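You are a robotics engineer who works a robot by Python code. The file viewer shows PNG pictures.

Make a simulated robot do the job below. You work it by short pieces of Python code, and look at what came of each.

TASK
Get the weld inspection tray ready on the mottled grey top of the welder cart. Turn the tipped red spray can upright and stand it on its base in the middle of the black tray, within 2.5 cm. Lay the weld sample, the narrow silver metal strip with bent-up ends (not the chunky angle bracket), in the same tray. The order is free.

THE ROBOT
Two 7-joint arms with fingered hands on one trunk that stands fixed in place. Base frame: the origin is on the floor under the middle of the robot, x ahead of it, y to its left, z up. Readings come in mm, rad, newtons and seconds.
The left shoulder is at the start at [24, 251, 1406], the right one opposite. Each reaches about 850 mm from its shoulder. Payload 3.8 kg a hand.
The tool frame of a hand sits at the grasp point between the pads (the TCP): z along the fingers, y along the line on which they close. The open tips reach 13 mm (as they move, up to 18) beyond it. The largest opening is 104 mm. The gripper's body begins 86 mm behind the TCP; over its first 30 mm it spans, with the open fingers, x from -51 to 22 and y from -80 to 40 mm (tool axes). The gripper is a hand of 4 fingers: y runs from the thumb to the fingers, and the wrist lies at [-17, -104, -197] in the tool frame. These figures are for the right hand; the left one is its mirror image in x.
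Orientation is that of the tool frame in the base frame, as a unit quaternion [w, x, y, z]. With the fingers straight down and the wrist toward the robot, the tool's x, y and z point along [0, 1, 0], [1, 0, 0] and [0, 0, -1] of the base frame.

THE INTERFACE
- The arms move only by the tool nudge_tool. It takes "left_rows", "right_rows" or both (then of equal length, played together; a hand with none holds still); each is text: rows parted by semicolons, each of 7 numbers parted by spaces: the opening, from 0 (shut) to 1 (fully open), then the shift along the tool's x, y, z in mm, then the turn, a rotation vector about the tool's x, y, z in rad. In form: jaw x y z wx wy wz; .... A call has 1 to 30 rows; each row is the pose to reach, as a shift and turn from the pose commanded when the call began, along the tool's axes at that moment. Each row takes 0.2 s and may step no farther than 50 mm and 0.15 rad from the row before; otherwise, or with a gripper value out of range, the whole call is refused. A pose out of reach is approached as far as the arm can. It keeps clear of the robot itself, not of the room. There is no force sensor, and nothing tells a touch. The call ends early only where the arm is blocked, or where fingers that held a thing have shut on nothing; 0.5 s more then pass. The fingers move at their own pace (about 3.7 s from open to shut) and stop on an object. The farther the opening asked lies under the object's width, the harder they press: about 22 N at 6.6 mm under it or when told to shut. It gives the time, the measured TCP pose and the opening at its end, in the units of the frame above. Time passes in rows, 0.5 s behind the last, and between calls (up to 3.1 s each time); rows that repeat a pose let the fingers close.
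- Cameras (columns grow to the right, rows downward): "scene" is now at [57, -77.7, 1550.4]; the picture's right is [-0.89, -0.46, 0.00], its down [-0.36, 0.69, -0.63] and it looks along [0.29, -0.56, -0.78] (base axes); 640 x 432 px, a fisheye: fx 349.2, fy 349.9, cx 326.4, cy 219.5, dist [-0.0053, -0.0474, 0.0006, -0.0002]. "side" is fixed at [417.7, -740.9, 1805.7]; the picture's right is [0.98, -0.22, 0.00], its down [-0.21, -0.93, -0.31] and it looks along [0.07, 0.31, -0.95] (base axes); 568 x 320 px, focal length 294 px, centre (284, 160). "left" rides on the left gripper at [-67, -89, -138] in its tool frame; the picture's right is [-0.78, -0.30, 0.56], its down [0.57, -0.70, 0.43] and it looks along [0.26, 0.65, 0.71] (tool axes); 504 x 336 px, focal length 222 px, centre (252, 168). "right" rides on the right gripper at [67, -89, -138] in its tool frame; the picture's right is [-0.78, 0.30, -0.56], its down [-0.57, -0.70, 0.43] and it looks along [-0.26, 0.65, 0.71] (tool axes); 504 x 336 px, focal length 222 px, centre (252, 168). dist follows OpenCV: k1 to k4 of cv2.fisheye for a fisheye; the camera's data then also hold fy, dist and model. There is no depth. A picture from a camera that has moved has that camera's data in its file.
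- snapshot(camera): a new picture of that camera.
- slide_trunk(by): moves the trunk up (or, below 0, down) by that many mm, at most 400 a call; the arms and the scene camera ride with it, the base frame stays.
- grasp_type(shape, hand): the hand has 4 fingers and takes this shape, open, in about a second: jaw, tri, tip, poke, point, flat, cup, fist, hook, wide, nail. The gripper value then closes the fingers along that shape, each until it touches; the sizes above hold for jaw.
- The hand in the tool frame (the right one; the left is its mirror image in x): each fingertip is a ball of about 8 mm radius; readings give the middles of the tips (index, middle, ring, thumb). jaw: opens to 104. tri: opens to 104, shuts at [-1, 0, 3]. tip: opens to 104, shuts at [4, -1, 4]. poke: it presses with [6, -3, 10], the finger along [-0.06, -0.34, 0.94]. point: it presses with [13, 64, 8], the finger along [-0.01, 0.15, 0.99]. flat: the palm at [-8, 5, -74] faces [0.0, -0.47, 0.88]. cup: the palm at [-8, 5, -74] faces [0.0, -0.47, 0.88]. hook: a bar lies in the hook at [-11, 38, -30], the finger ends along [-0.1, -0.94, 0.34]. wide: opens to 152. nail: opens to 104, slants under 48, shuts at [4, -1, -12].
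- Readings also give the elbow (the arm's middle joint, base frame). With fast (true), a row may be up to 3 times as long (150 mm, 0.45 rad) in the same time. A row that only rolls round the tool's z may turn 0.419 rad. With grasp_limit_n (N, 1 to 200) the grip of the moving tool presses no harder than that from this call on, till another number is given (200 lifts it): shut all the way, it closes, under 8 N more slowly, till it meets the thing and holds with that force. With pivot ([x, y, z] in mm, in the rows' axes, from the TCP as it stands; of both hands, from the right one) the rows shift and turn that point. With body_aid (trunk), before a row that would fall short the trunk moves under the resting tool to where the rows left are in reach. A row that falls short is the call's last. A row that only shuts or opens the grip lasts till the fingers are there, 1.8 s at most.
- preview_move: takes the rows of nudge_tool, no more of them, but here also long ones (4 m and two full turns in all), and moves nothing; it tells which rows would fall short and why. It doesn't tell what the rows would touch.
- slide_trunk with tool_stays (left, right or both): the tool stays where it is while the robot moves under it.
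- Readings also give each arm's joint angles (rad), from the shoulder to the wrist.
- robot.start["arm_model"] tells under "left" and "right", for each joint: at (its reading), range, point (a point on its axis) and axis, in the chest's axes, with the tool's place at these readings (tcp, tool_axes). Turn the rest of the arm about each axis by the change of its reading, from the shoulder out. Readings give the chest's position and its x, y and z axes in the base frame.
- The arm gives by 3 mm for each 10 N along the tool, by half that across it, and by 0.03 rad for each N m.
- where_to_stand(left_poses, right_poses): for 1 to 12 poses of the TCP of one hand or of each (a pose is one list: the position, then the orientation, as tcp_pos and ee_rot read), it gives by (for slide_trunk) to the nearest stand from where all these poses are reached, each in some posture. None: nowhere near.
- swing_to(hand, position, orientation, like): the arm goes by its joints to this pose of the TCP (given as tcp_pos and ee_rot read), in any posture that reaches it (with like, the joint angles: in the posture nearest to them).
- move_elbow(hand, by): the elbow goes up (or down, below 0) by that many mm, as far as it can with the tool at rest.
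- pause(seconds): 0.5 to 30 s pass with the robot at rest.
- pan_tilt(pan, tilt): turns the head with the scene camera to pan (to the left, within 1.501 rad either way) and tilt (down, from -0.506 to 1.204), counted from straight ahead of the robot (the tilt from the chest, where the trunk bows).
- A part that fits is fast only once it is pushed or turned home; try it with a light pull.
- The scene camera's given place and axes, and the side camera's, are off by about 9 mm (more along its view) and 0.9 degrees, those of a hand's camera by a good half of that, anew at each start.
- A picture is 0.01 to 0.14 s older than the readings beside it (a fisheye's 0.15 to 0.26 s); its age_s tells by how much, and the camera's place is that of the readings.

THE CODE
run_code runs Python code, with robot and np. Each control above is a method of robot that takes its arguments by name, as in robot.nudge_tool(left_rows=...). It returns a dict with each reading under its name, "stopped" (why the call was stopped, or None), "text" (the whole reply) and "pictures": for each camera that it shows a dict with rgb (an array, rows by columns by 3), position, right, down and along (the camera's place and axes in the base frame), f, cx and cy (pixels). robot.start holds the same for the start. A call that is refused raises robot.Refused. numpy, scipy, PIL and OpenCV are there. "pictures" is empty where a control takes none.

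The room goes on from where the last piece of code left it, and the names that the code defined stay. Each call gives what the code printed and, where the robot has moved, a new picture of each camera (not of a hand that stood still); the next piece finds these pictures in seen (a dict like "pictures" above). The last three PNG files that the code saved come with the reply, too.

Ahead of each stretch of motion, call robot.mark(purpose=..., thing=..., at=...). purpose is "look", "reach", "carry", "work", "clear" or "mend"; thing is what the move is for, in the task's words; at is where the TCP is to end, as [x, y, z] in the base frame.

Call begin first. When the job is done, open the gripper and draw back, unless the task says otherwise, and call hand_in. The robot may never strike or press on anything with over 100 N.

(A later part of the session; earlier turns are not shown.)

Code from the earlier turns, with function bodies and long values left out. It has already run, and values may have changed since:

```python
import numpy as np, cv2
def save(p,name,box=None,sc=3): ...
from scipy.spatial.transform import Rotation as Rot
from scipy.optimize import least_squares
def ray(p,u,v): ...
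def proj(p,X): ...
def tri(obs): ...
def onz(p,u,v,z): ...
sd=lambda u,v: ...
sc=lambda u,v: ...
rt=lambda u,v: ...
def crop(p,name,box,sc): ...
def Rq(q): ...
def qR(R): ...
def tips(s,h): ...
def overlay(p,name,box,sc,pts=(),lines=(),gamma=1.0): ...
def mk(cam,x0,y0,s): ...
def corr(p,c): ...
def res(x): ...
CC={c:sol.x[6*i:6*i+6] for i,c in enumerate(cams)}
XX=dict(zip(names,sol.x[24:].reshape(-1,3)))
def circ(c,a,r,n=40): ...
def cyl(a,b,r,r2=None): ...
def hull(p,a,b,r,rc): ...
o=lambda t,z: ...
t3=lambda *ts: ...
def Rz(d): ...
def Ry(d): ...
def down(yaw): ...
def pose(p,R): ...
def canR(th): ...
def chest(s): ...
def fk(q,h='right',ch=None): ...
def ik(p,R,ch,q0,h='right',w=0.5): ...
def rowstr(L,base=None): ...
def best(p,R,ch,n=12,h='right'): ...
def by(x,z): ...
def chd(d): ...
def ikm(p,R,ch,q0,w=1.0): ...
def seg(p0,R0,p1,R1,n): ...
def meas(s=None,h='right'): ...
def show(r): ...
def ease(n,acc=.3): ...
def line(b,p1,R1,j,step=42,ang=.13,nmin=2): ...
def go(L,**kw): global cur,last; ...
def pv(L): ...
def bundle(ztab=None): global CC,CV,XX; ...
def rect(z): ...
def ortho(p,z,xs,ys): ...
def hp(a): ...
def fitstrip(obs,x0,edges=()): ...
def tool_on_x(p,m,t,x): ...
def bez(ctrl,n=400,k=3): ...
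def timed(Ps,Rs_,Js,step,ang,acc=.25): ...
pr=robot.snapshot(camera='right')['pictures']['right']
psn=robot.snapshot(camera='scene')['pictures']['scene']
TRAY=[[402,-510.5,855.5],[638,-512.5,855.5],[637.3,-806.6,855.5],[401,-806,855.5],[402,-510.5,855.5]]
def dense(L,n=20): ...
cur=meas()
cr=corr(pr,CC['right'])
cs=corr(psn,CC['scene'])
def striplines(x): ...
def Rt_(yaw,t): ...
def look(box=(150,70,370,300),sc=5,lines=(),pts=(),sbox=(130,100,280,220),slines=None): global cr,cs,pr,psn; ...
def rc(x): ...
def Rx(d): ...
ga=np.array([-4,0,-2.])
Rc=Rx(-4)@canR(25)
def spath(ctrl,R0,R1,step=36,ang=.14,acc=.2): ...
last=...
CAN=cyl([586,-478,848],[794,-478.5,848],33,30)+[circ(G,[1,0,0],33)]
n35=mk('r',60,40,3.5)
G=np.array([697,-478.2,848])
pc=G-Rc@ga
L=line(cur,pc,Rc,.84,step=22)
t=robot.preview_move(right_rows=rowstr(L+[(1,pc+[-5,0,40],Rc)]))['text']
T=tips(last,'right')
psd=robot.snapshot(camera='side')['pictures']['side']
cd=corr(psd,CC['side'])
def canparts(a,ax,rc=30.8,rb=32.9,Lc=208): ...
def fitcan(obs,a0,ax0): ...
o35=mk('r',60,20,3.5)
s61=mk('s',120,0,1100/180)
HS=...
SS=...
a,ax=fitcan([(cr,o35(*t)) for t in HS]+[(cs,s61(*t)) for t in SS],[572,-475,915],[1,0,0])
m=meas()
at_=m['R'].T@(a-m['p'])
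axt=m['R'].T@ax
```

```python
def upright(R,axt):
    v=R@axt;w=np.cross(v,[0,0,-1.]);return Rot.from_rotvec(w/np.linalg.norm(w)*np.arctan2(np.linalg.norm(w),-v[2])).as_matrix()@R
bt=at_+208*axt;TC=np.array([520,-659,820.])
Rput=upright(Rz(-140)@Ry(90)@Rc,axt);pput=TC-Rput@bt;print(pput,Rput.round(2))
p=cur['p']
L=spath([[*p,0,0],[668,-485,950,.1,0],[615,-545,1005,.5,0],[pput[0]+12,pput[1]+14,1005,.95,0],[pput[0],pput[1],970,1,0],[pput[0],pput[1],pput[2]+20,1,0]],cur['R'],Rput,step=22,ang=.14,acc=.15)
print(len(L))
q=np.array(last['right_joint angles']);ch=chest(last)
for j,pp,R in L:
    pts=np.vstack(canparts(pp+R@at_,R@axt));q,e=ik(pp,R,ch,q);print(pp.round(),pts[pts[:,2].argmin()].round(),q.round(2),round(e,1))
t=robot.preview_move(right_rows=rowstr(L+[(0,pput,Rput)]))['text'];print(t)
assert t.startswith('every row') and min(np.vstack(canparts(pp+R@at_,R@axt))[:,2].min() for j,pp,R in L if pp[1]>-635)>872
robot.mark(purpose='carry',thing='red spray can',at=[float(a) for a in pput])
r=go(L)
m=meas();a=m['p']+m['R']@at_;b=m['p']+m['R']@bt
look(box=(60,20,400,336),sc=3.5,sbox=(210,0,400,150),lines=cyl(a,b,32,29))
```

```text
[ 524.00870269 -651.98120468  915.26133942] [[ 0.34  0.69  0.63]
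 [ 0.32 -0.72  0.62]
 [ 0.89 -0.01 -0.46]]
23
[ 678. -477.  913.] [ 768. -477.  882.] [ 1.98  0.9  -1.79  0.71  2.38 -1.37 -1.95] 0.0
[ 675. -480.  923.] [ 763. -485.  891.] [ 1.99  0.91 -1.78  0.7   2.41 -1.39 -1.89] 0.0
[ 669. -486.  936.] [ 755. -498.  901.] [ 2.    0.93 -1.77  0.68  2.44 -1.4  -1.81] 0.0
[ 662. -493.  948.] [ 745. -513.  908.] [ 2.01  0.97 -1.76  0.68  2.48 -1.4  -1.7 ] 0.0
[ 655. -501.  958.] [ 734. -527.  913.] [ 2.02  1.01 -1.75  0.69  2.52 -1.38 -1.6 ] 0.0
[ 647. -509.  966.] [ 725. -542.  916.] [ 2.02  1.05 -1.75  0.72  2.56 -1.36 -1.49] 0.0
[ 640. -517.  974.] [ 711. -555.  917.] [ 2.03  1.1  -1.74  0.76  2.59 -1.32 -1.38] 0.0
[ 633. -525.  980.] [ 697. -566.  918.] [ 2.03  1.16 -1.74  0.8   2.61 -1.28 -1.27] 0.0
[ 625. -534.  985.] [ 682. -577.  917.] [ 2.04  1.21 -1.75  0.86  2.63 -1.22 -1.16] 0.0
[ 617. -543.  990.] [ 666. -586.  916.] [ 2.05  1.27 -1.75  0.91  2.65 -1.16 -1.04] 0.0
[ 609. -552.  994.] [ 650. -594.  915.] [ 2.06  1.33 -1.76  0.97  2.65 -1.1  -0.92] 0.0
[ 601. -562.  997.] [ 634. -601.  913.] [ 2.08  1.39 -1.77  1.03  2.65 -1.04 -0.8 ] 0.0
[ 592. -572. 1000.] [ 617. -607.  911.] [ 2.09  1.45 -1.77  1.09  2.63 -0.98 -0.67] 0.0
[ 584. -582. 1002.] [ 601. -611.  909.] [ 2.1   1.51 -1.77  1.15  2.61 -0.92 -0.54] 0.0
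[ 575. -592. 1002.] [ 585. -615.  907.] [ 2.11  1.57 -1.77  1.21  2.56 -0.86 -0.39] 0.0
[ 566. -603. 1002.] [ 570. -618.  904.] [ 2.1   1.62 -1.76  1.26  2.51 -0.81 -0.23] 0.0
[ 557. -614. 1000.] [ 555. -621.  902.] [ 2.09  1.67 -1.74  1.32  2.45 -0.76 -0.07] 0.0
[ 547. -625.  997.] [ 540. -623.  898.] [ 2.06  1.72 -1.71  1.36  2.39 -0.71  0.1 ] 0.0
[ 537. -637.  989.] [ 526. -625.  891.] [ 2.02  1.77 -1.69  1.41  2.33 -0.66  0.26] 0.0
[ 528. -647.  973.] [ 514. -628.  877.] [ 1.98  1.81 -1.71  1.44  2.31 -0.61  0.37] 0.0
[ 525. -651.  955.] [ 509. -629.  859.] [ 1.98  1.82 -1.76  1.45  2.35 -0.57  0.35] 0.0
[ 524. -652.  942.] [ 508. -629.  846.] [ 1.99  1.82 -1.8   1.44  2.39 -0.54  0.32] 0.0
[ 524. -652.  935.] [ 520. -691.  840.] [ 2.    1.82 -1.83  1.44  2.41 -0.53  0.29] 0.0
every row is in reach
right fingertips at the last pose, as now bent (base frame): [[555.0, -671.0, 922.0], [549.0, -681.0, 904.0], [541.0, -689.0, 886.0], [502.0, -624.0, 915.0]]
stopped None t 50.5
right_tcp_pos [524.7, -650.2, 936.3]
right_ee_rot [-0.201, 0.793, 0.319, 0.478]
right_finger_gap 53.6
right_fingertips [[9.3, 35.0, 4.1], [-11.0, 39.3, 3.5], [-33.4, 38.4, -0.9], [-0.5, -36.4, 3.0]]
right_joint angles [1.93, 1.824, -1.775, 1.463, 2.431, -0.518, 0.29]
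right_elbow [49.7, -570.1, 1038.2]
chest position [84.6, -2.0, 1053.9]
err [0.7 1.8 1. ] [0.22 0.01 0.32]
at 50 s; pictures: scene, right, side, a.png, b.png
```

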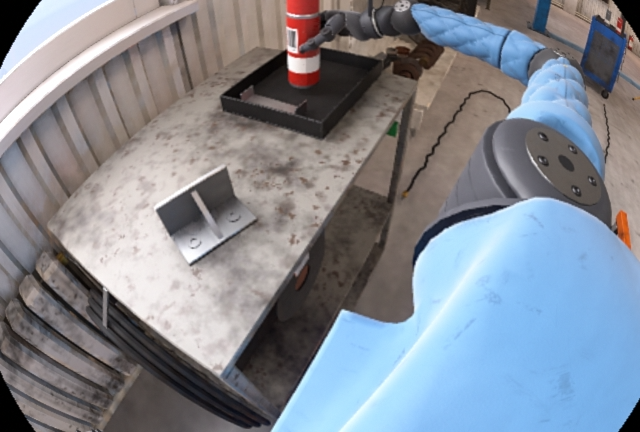

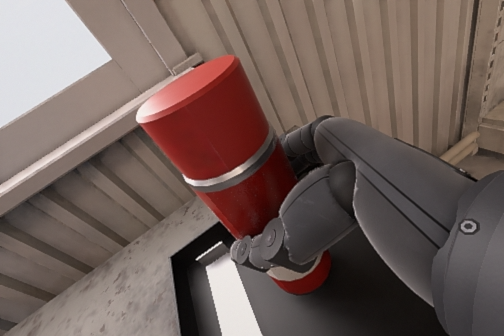

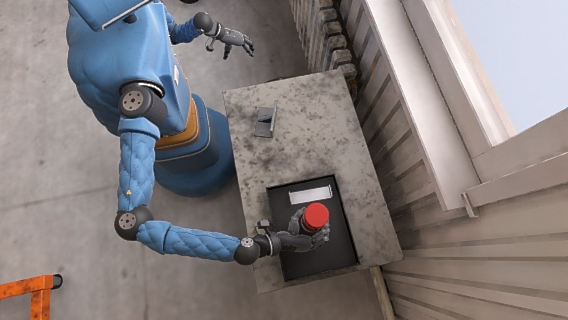

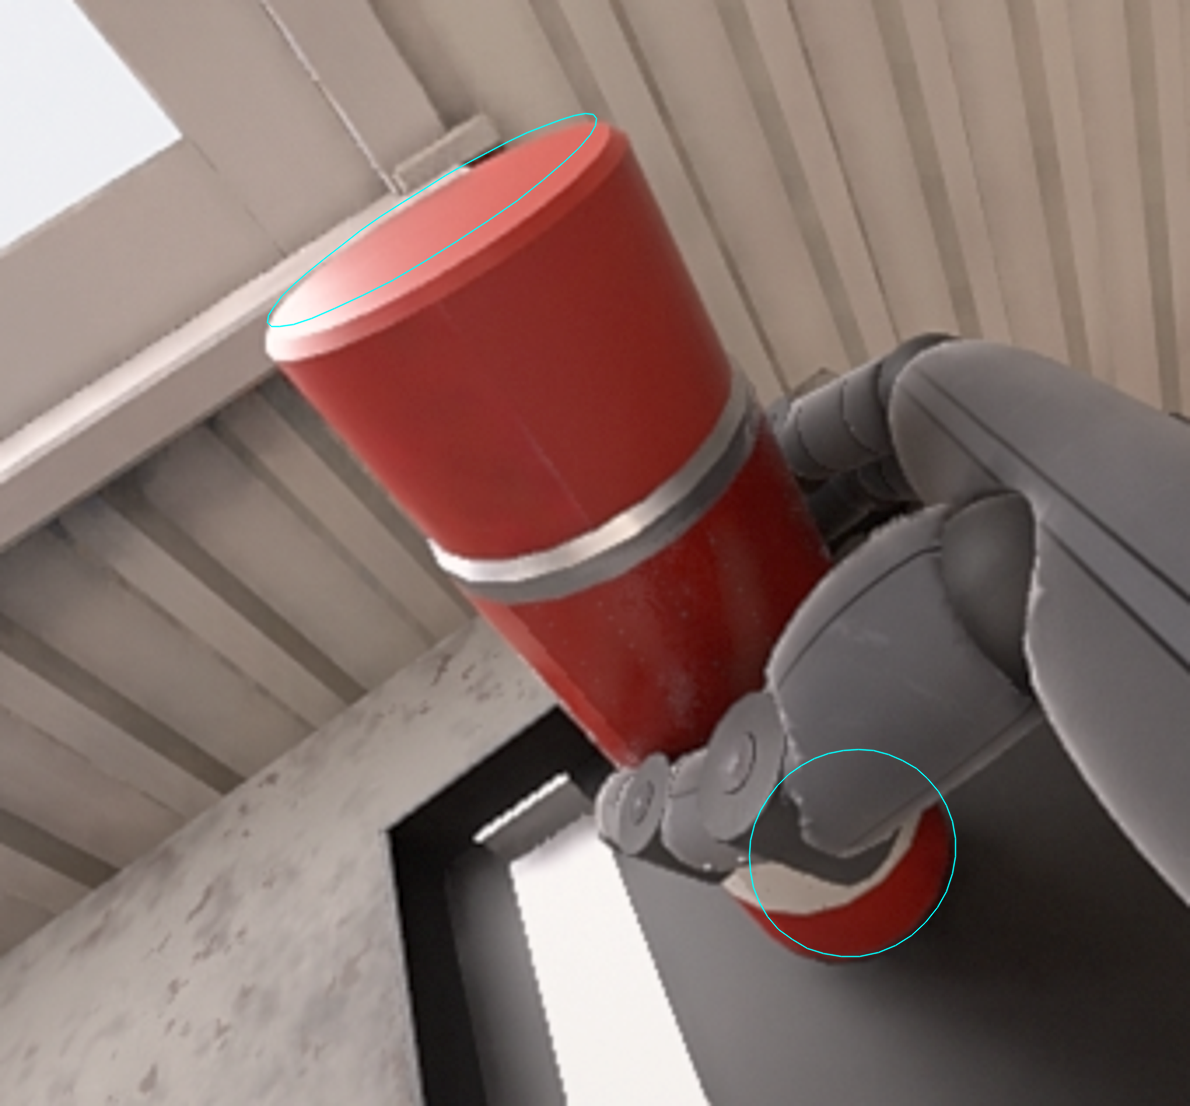

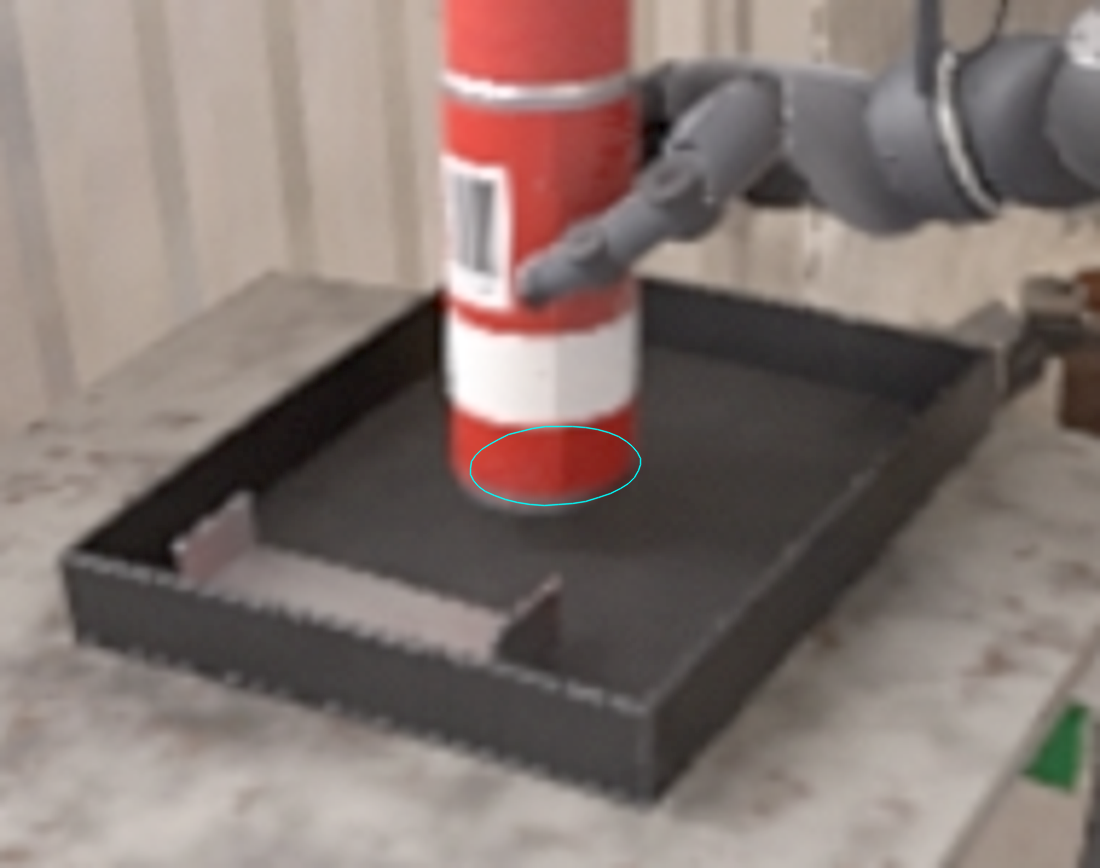

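```python
P12={'right':pr,'scene':psn};S12=last
psd=robot.snapshot(camera='side')['pictures']['side'];cd=corr(psd,CC['side'])
s58=mk('s',210,0,1100/190)
print([(proj(cs,X)[0]-s58(*t)[1:]).round(1) for X,t in (([401.6,-511.5,855.5],(652,708)),([401.6,-511.5,815],(650,806)),([638.5,-511.5,855.5],(57,556)))])
HS=[(265,340),(285,305),(360,240),(460,175),(540,134),(595,119),(626,137),(675,243),(722,340),(335,425),(415,522),(490,622),(605,748),(785,460),(828,555),(952,830),(955,870),(925,932),(870,960),(820,960),(770,932),(730,890)]
SS=[(444,20),(440,120),(443,250),(447,400),(450,470),(490,503),(540,511),(600,500),(637,460),(638,330),(634,20)]
a2,ax2=fitcan([(cr,o35(*t)) for t in HS]+[(cs,s58(*t)) for t in SS],a,[0,0,-1])
print(a2,ax2,a2+208*ax2,np.degrees(np.arccos(-ax2[2])))
a3,ax3=fitcan([(cr,o35(*t)) for t in HS],a,[0,0,-1]);print(a3,ax3,a3+208*ax3)
overlay(cd,'a.png',(255,165,370,290),9,lines=cyl(a2,a2+208*ax2,32,30)+[dense(TRAY)],gamma=.7);
```

```text
[array([-0.2,  0.5]), array([0.5, 1.6]), array([ 0.6, -0.2])]
[ 9.3 10.1  8.8  9.7  8.8 31.5] [-0.7  0.8  0.3 -0.2 -0.5 -0.3 -0.1  0.1 -0.3  0.9 -0.2 -0.7 -0.  -0.1  0.1 -0.1 -1.  -1.   0.1  0.   0.3 -0.2  0.3 -0.7 -1.6 -2.5 -2.8 -0.7 -0.3  0.2  0.8
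  0.4 -0.2  0.7]
[ 520.03274033 -657.6231532  1047.80087607] [ 0.00037891  0.0121547  -0.99992606] [ 520.11155392 -655.09497527  839.8162562 ] 0.6967685887228429
[ 8.5 10.2  8.9  9.8  9.  31.4] [-0.7  0.8  0.3 -0.  -0.4 -0.3 -0.2  0.1 -0.3  1.  -0.1 -0.5  0.   0.3  0.5  0.4 -0.4 -0.4  0.5  0.2  0.2 -0.3  0.6]
[ 519.24569847 -657.50686605 1047.9451105 ] [ 0.0016231   0.0102344  -0.99994631] [ 519.5833034  -655.37811066  839.95627805]
at 50 s; pictures: a.png
```

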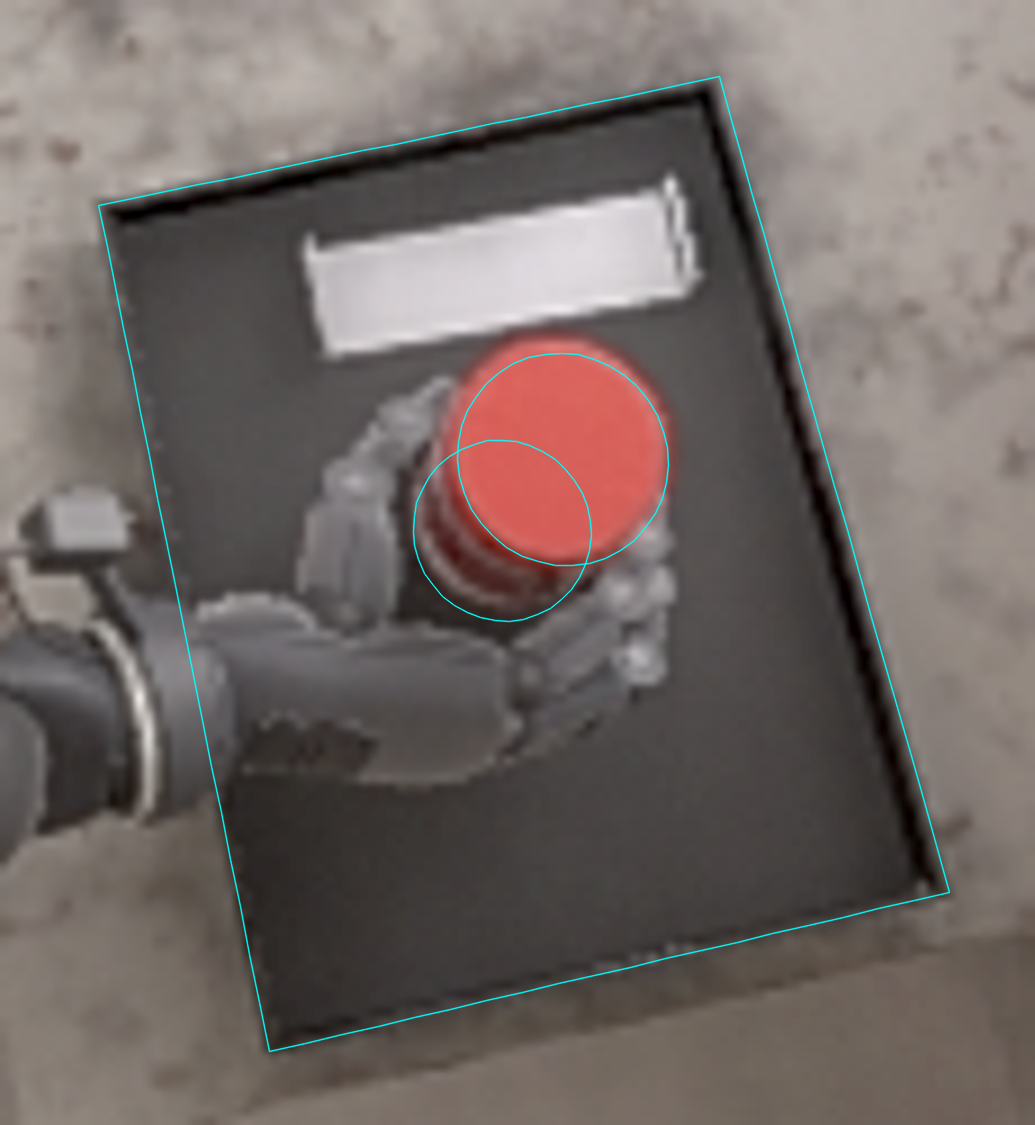

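```python
p=cur['p'].copy();R=Rx(-0.4)@cur['R']
robot.mark(purpose='carry',thing='red spray can',at=[float(p[0]-1),float(p[1]-4),float(p[2]-21.5)])
r=go([(0,p+[-1*min(1,z/12),-4*min(1,z/12),-z],R) for z in (4,10,15,18,20,21.5)])
m0=meas(S12);at_=m0['R'].T@(a2-m0['p']);axt=m0['R'].T@ax2;bt=at_+208*axt
m=meas();a=m['p']+m['R']@at_;b=m['p']+m['R']@bt;print(a,b)
look(box=(60,20,400,336),sc=3.5,sbox=(210,0,400,150),lines=cyl(a,b,32,29))
```

```text
stopped None t 52.2
right_tcp_pos [524.3, -653.3, 917.6]
right_ee_rot [-0.196, 0.795, 0.322, 0.476]
right_finger_gap 54.3
right_fingertips [[9.3, 35.0, 4.1], [-11.0, 39.3, 3.5], [-33.4, 38.4, -0.9], [0.6, -35.3, 3.4]]
right_joint angles [1.963, 1.815, -1.857, 1.438, 2.51, -0.496, 0.185]
right_elbow [52.4, -568.5, 1033.9]
chest position [84.3, -1.4, 1055.0]
err [1.3 2.7 3.8] [-0.12  0.05  0.29]
[ 519.70616638 -659.28449184 1029.19038682] [ 519.64247963 -659.43463597  821.19045076]
at 52 s; pictures: scene, right, side, a.png, b.png
```

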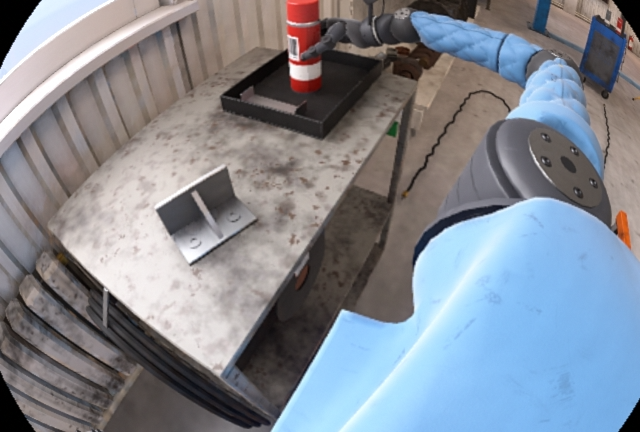

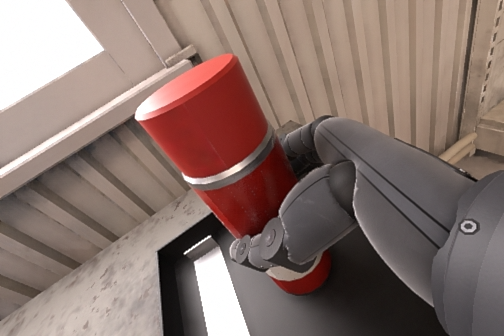

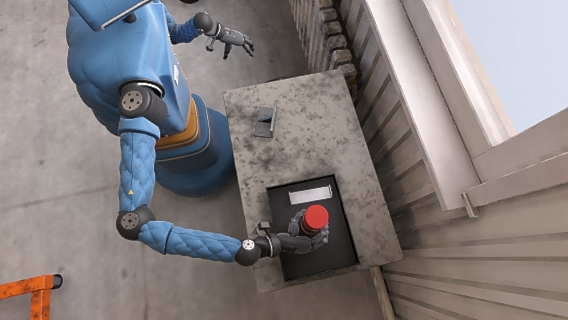

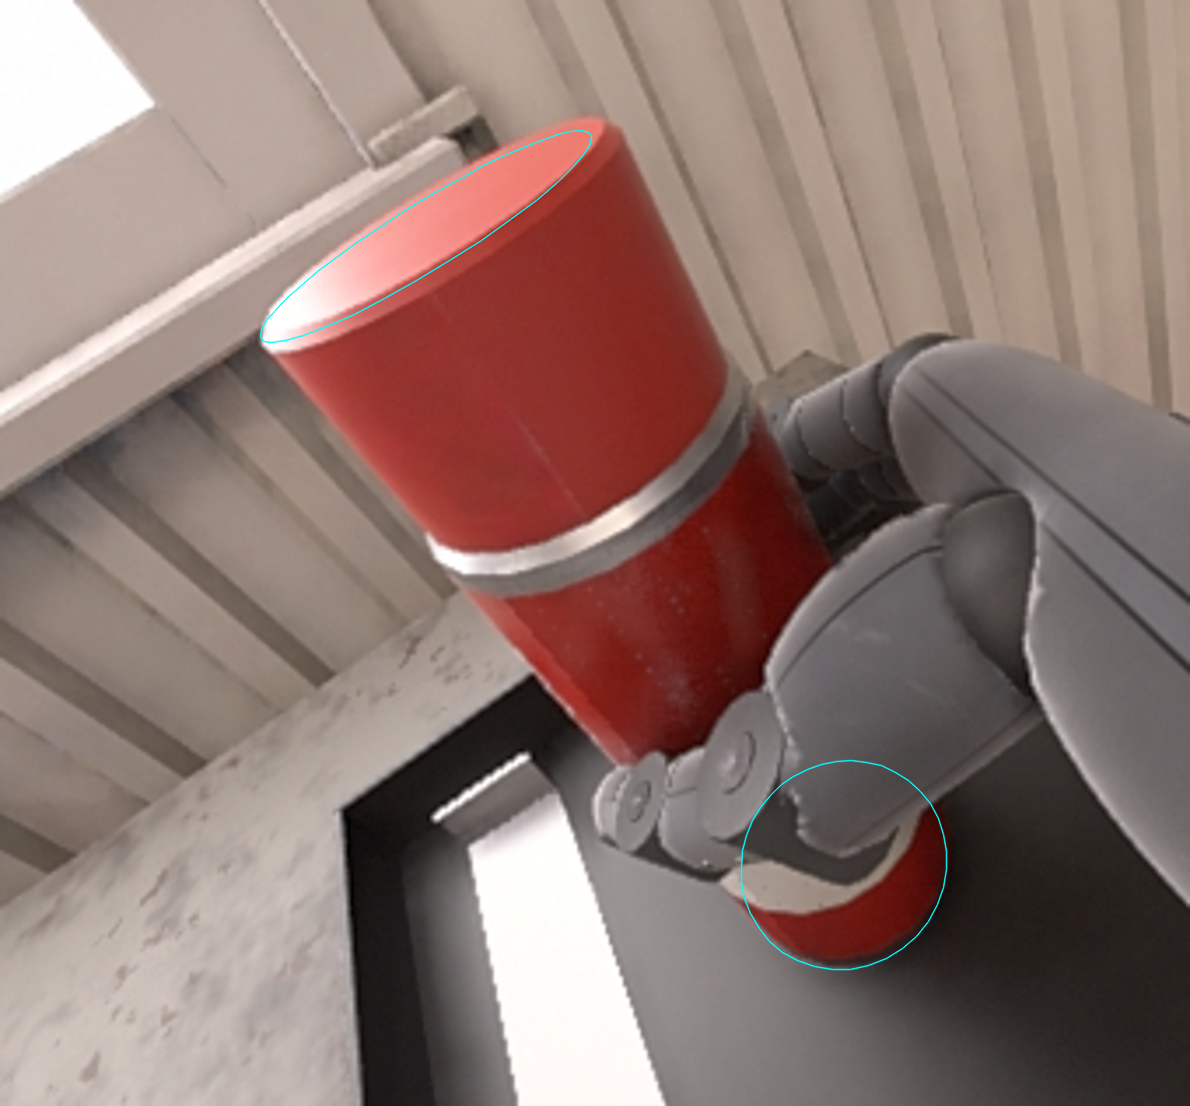

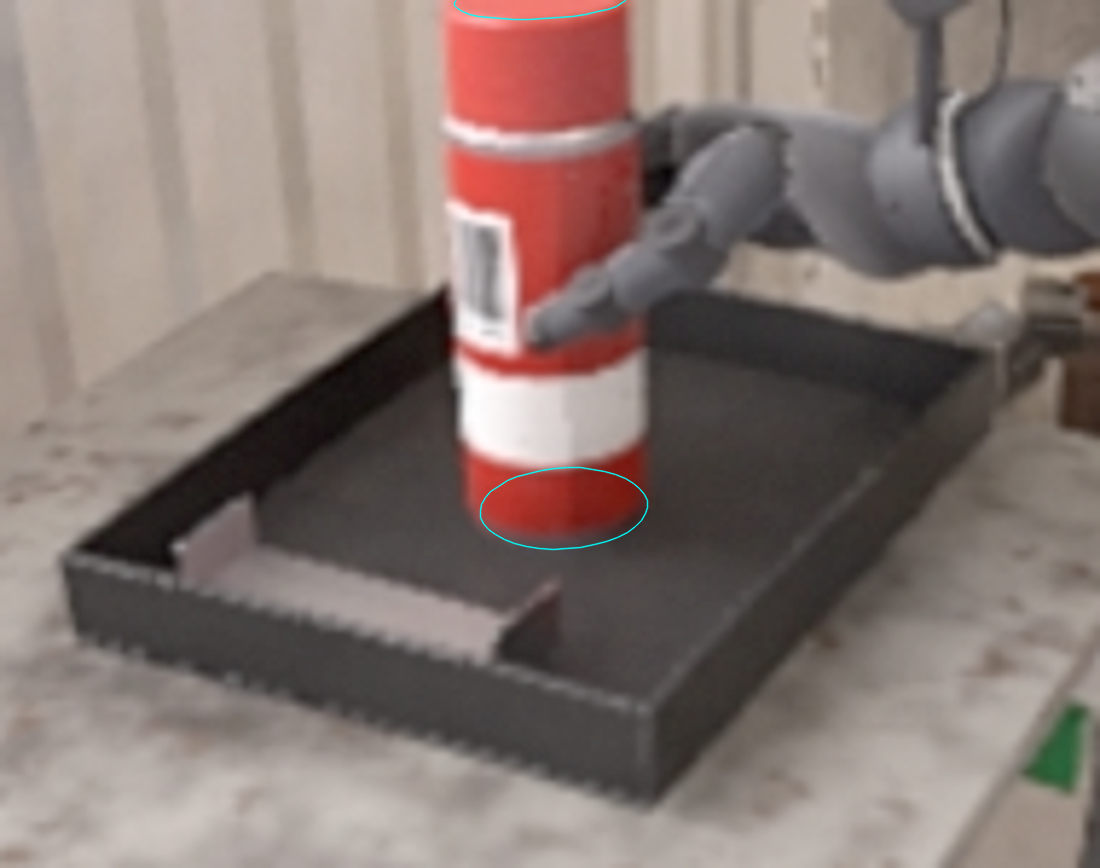

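```python
pe=cur['p']-cur['R'][:,2]*150+[0,0,25]
robot.mark(purpose='clear',thing='red spray can',at=[float(a) for a in pe])
L=line(cur,pe,cur['R'],1,step=28);pv(L)
r=go([(1,cur['p'],cur['R'])])
if not r['stopped'] and r['right_finger_gap']>95: r=go(L)
look(box=(0,0,504,336),sc=2.5,sbox=(210,0,400,150),lines=cyl([520,-659,1028],[520,-659,820],32,30))
psd=robot.snapshot(camera='side')['pictures']['side'];cd=corr(psd,CC['side'])
overlay(cd,'c.png',(240,95,380,295),6,lines=cyl([520,-659,1028],[520,-659,820],32,30)+[dense(TRAY)],pts=[XX[n] for n in ('bTL','bTR','bNL','bNR')],gamma=.7);
```

```text
every row is in reach
right fingertips at the last pose, as now bent (base frame): [[458.0, -767.0, 1016.0], [453.0, -777.0, 998.0], [443.0, -787.0, 981.0], [406.0, -720.0, 1009.0]]
stopped None t 54.8
right_tcp_pos [523.3, -655.1, 914.5]
right_ee_rot [-0.198, 0.796, 0.32, 0.474]
right_finger_gap 95.7
right_fingertips [[11.5, 54.3, 3.8], [-10.7, 60.2, 4.4], [-34.6, 59.7, -0.4], [0.0, -60.3, 1.6]]
right_joint angles [1.965, 1.812, -1.862, 1.433, 2.513, -0.497, 0.183]
right_elbow [55.4, -570.3, 1030.9]
chest position [84.4, -1.7, 1054.9]
err [0.3 0.9 0.7] [0.08 0.41 0.23]
stopped None t 56.8
right_tcp_pos [426.5, -746.9, 1010.1]
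right_ee_rot [-0.198, 0.796, 0.32, 0.474]
right_finger_gap 95.7
right_fingertips [[11.5, 54.3, 3.8], [-10.7, 60.2, 4.4], [-34.6, 59.7, -0.4], [0.0, -60.3, 1.6]]
right_joint angles [1.95, 1.864, -1.499, 1.086, 2.393, -1.016, 0.194]
right_elbow [34.4, -570.7, 1041.6]
chest position [84.1, -1.9, 1054.9]
err [-1.4  1.4  1.1] [0.08 0.41 0.23]
at 58 s; pictures: scene, right, side, a.png, b.png, c.png
```

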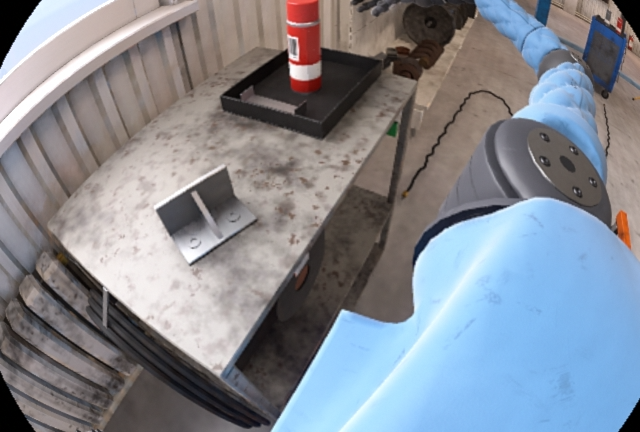

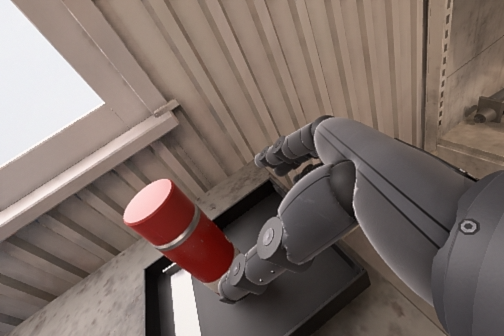

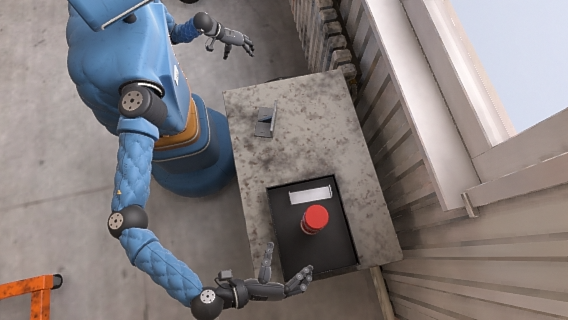

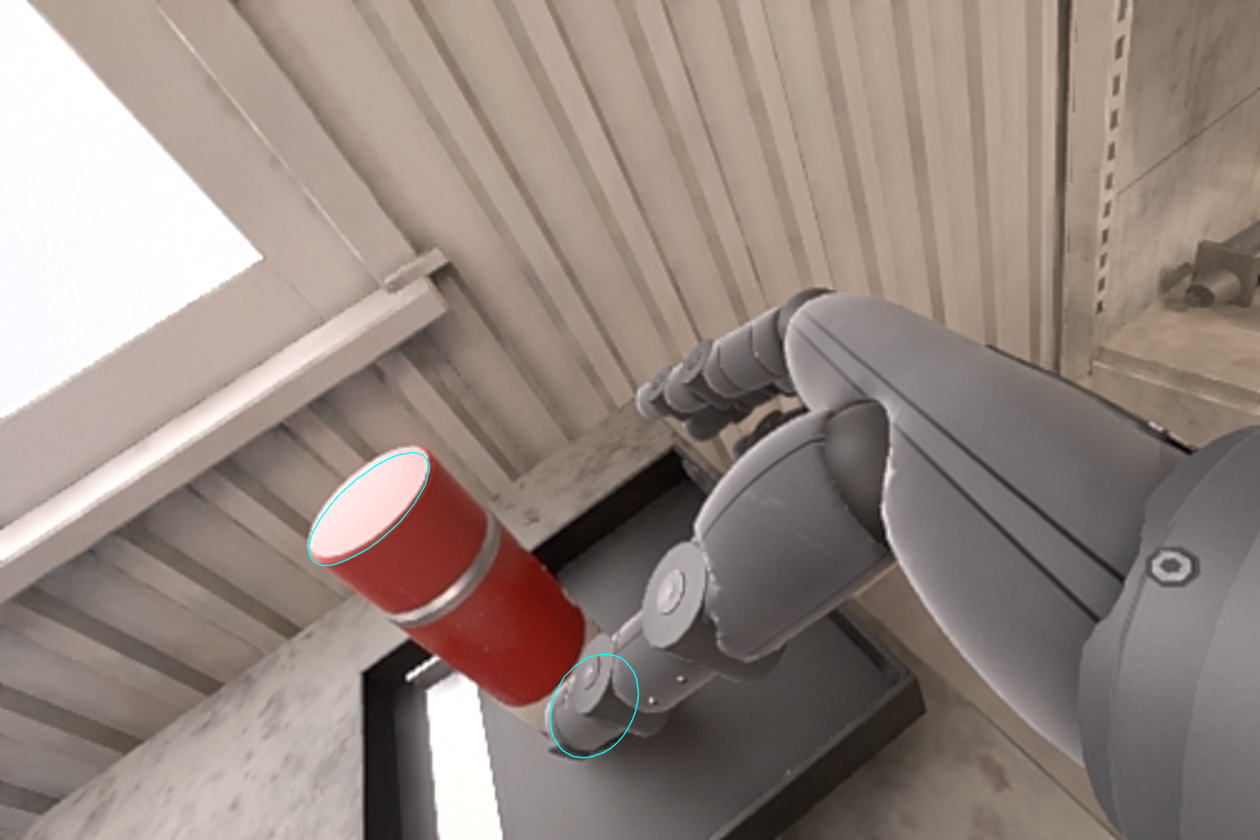

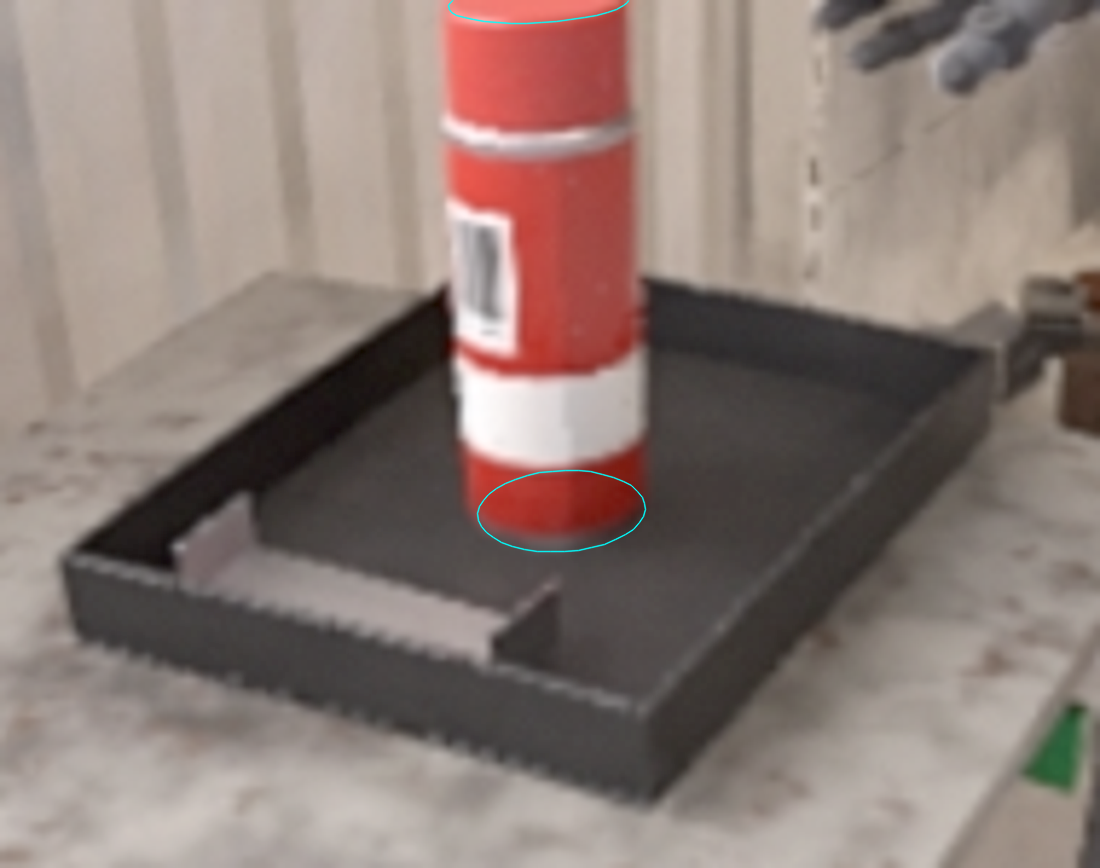

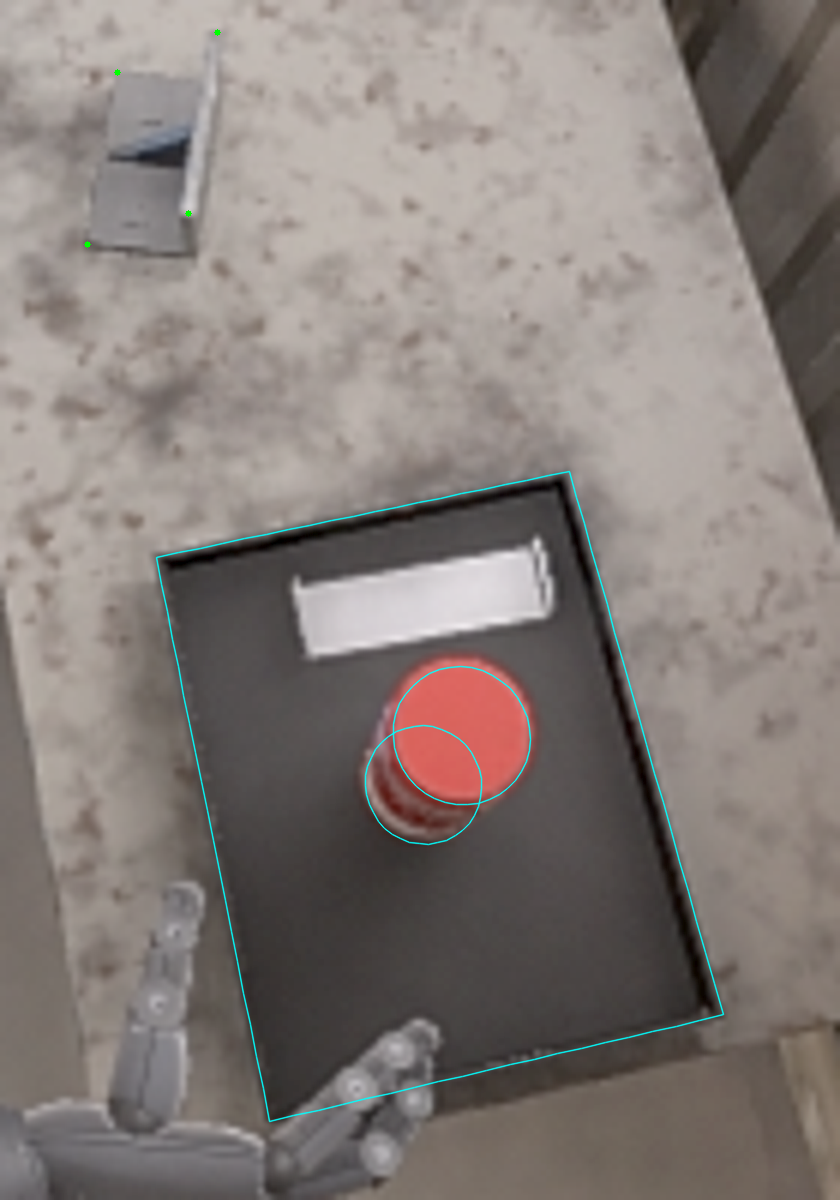

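Request:
hand_in()

```text
Handed in.
```

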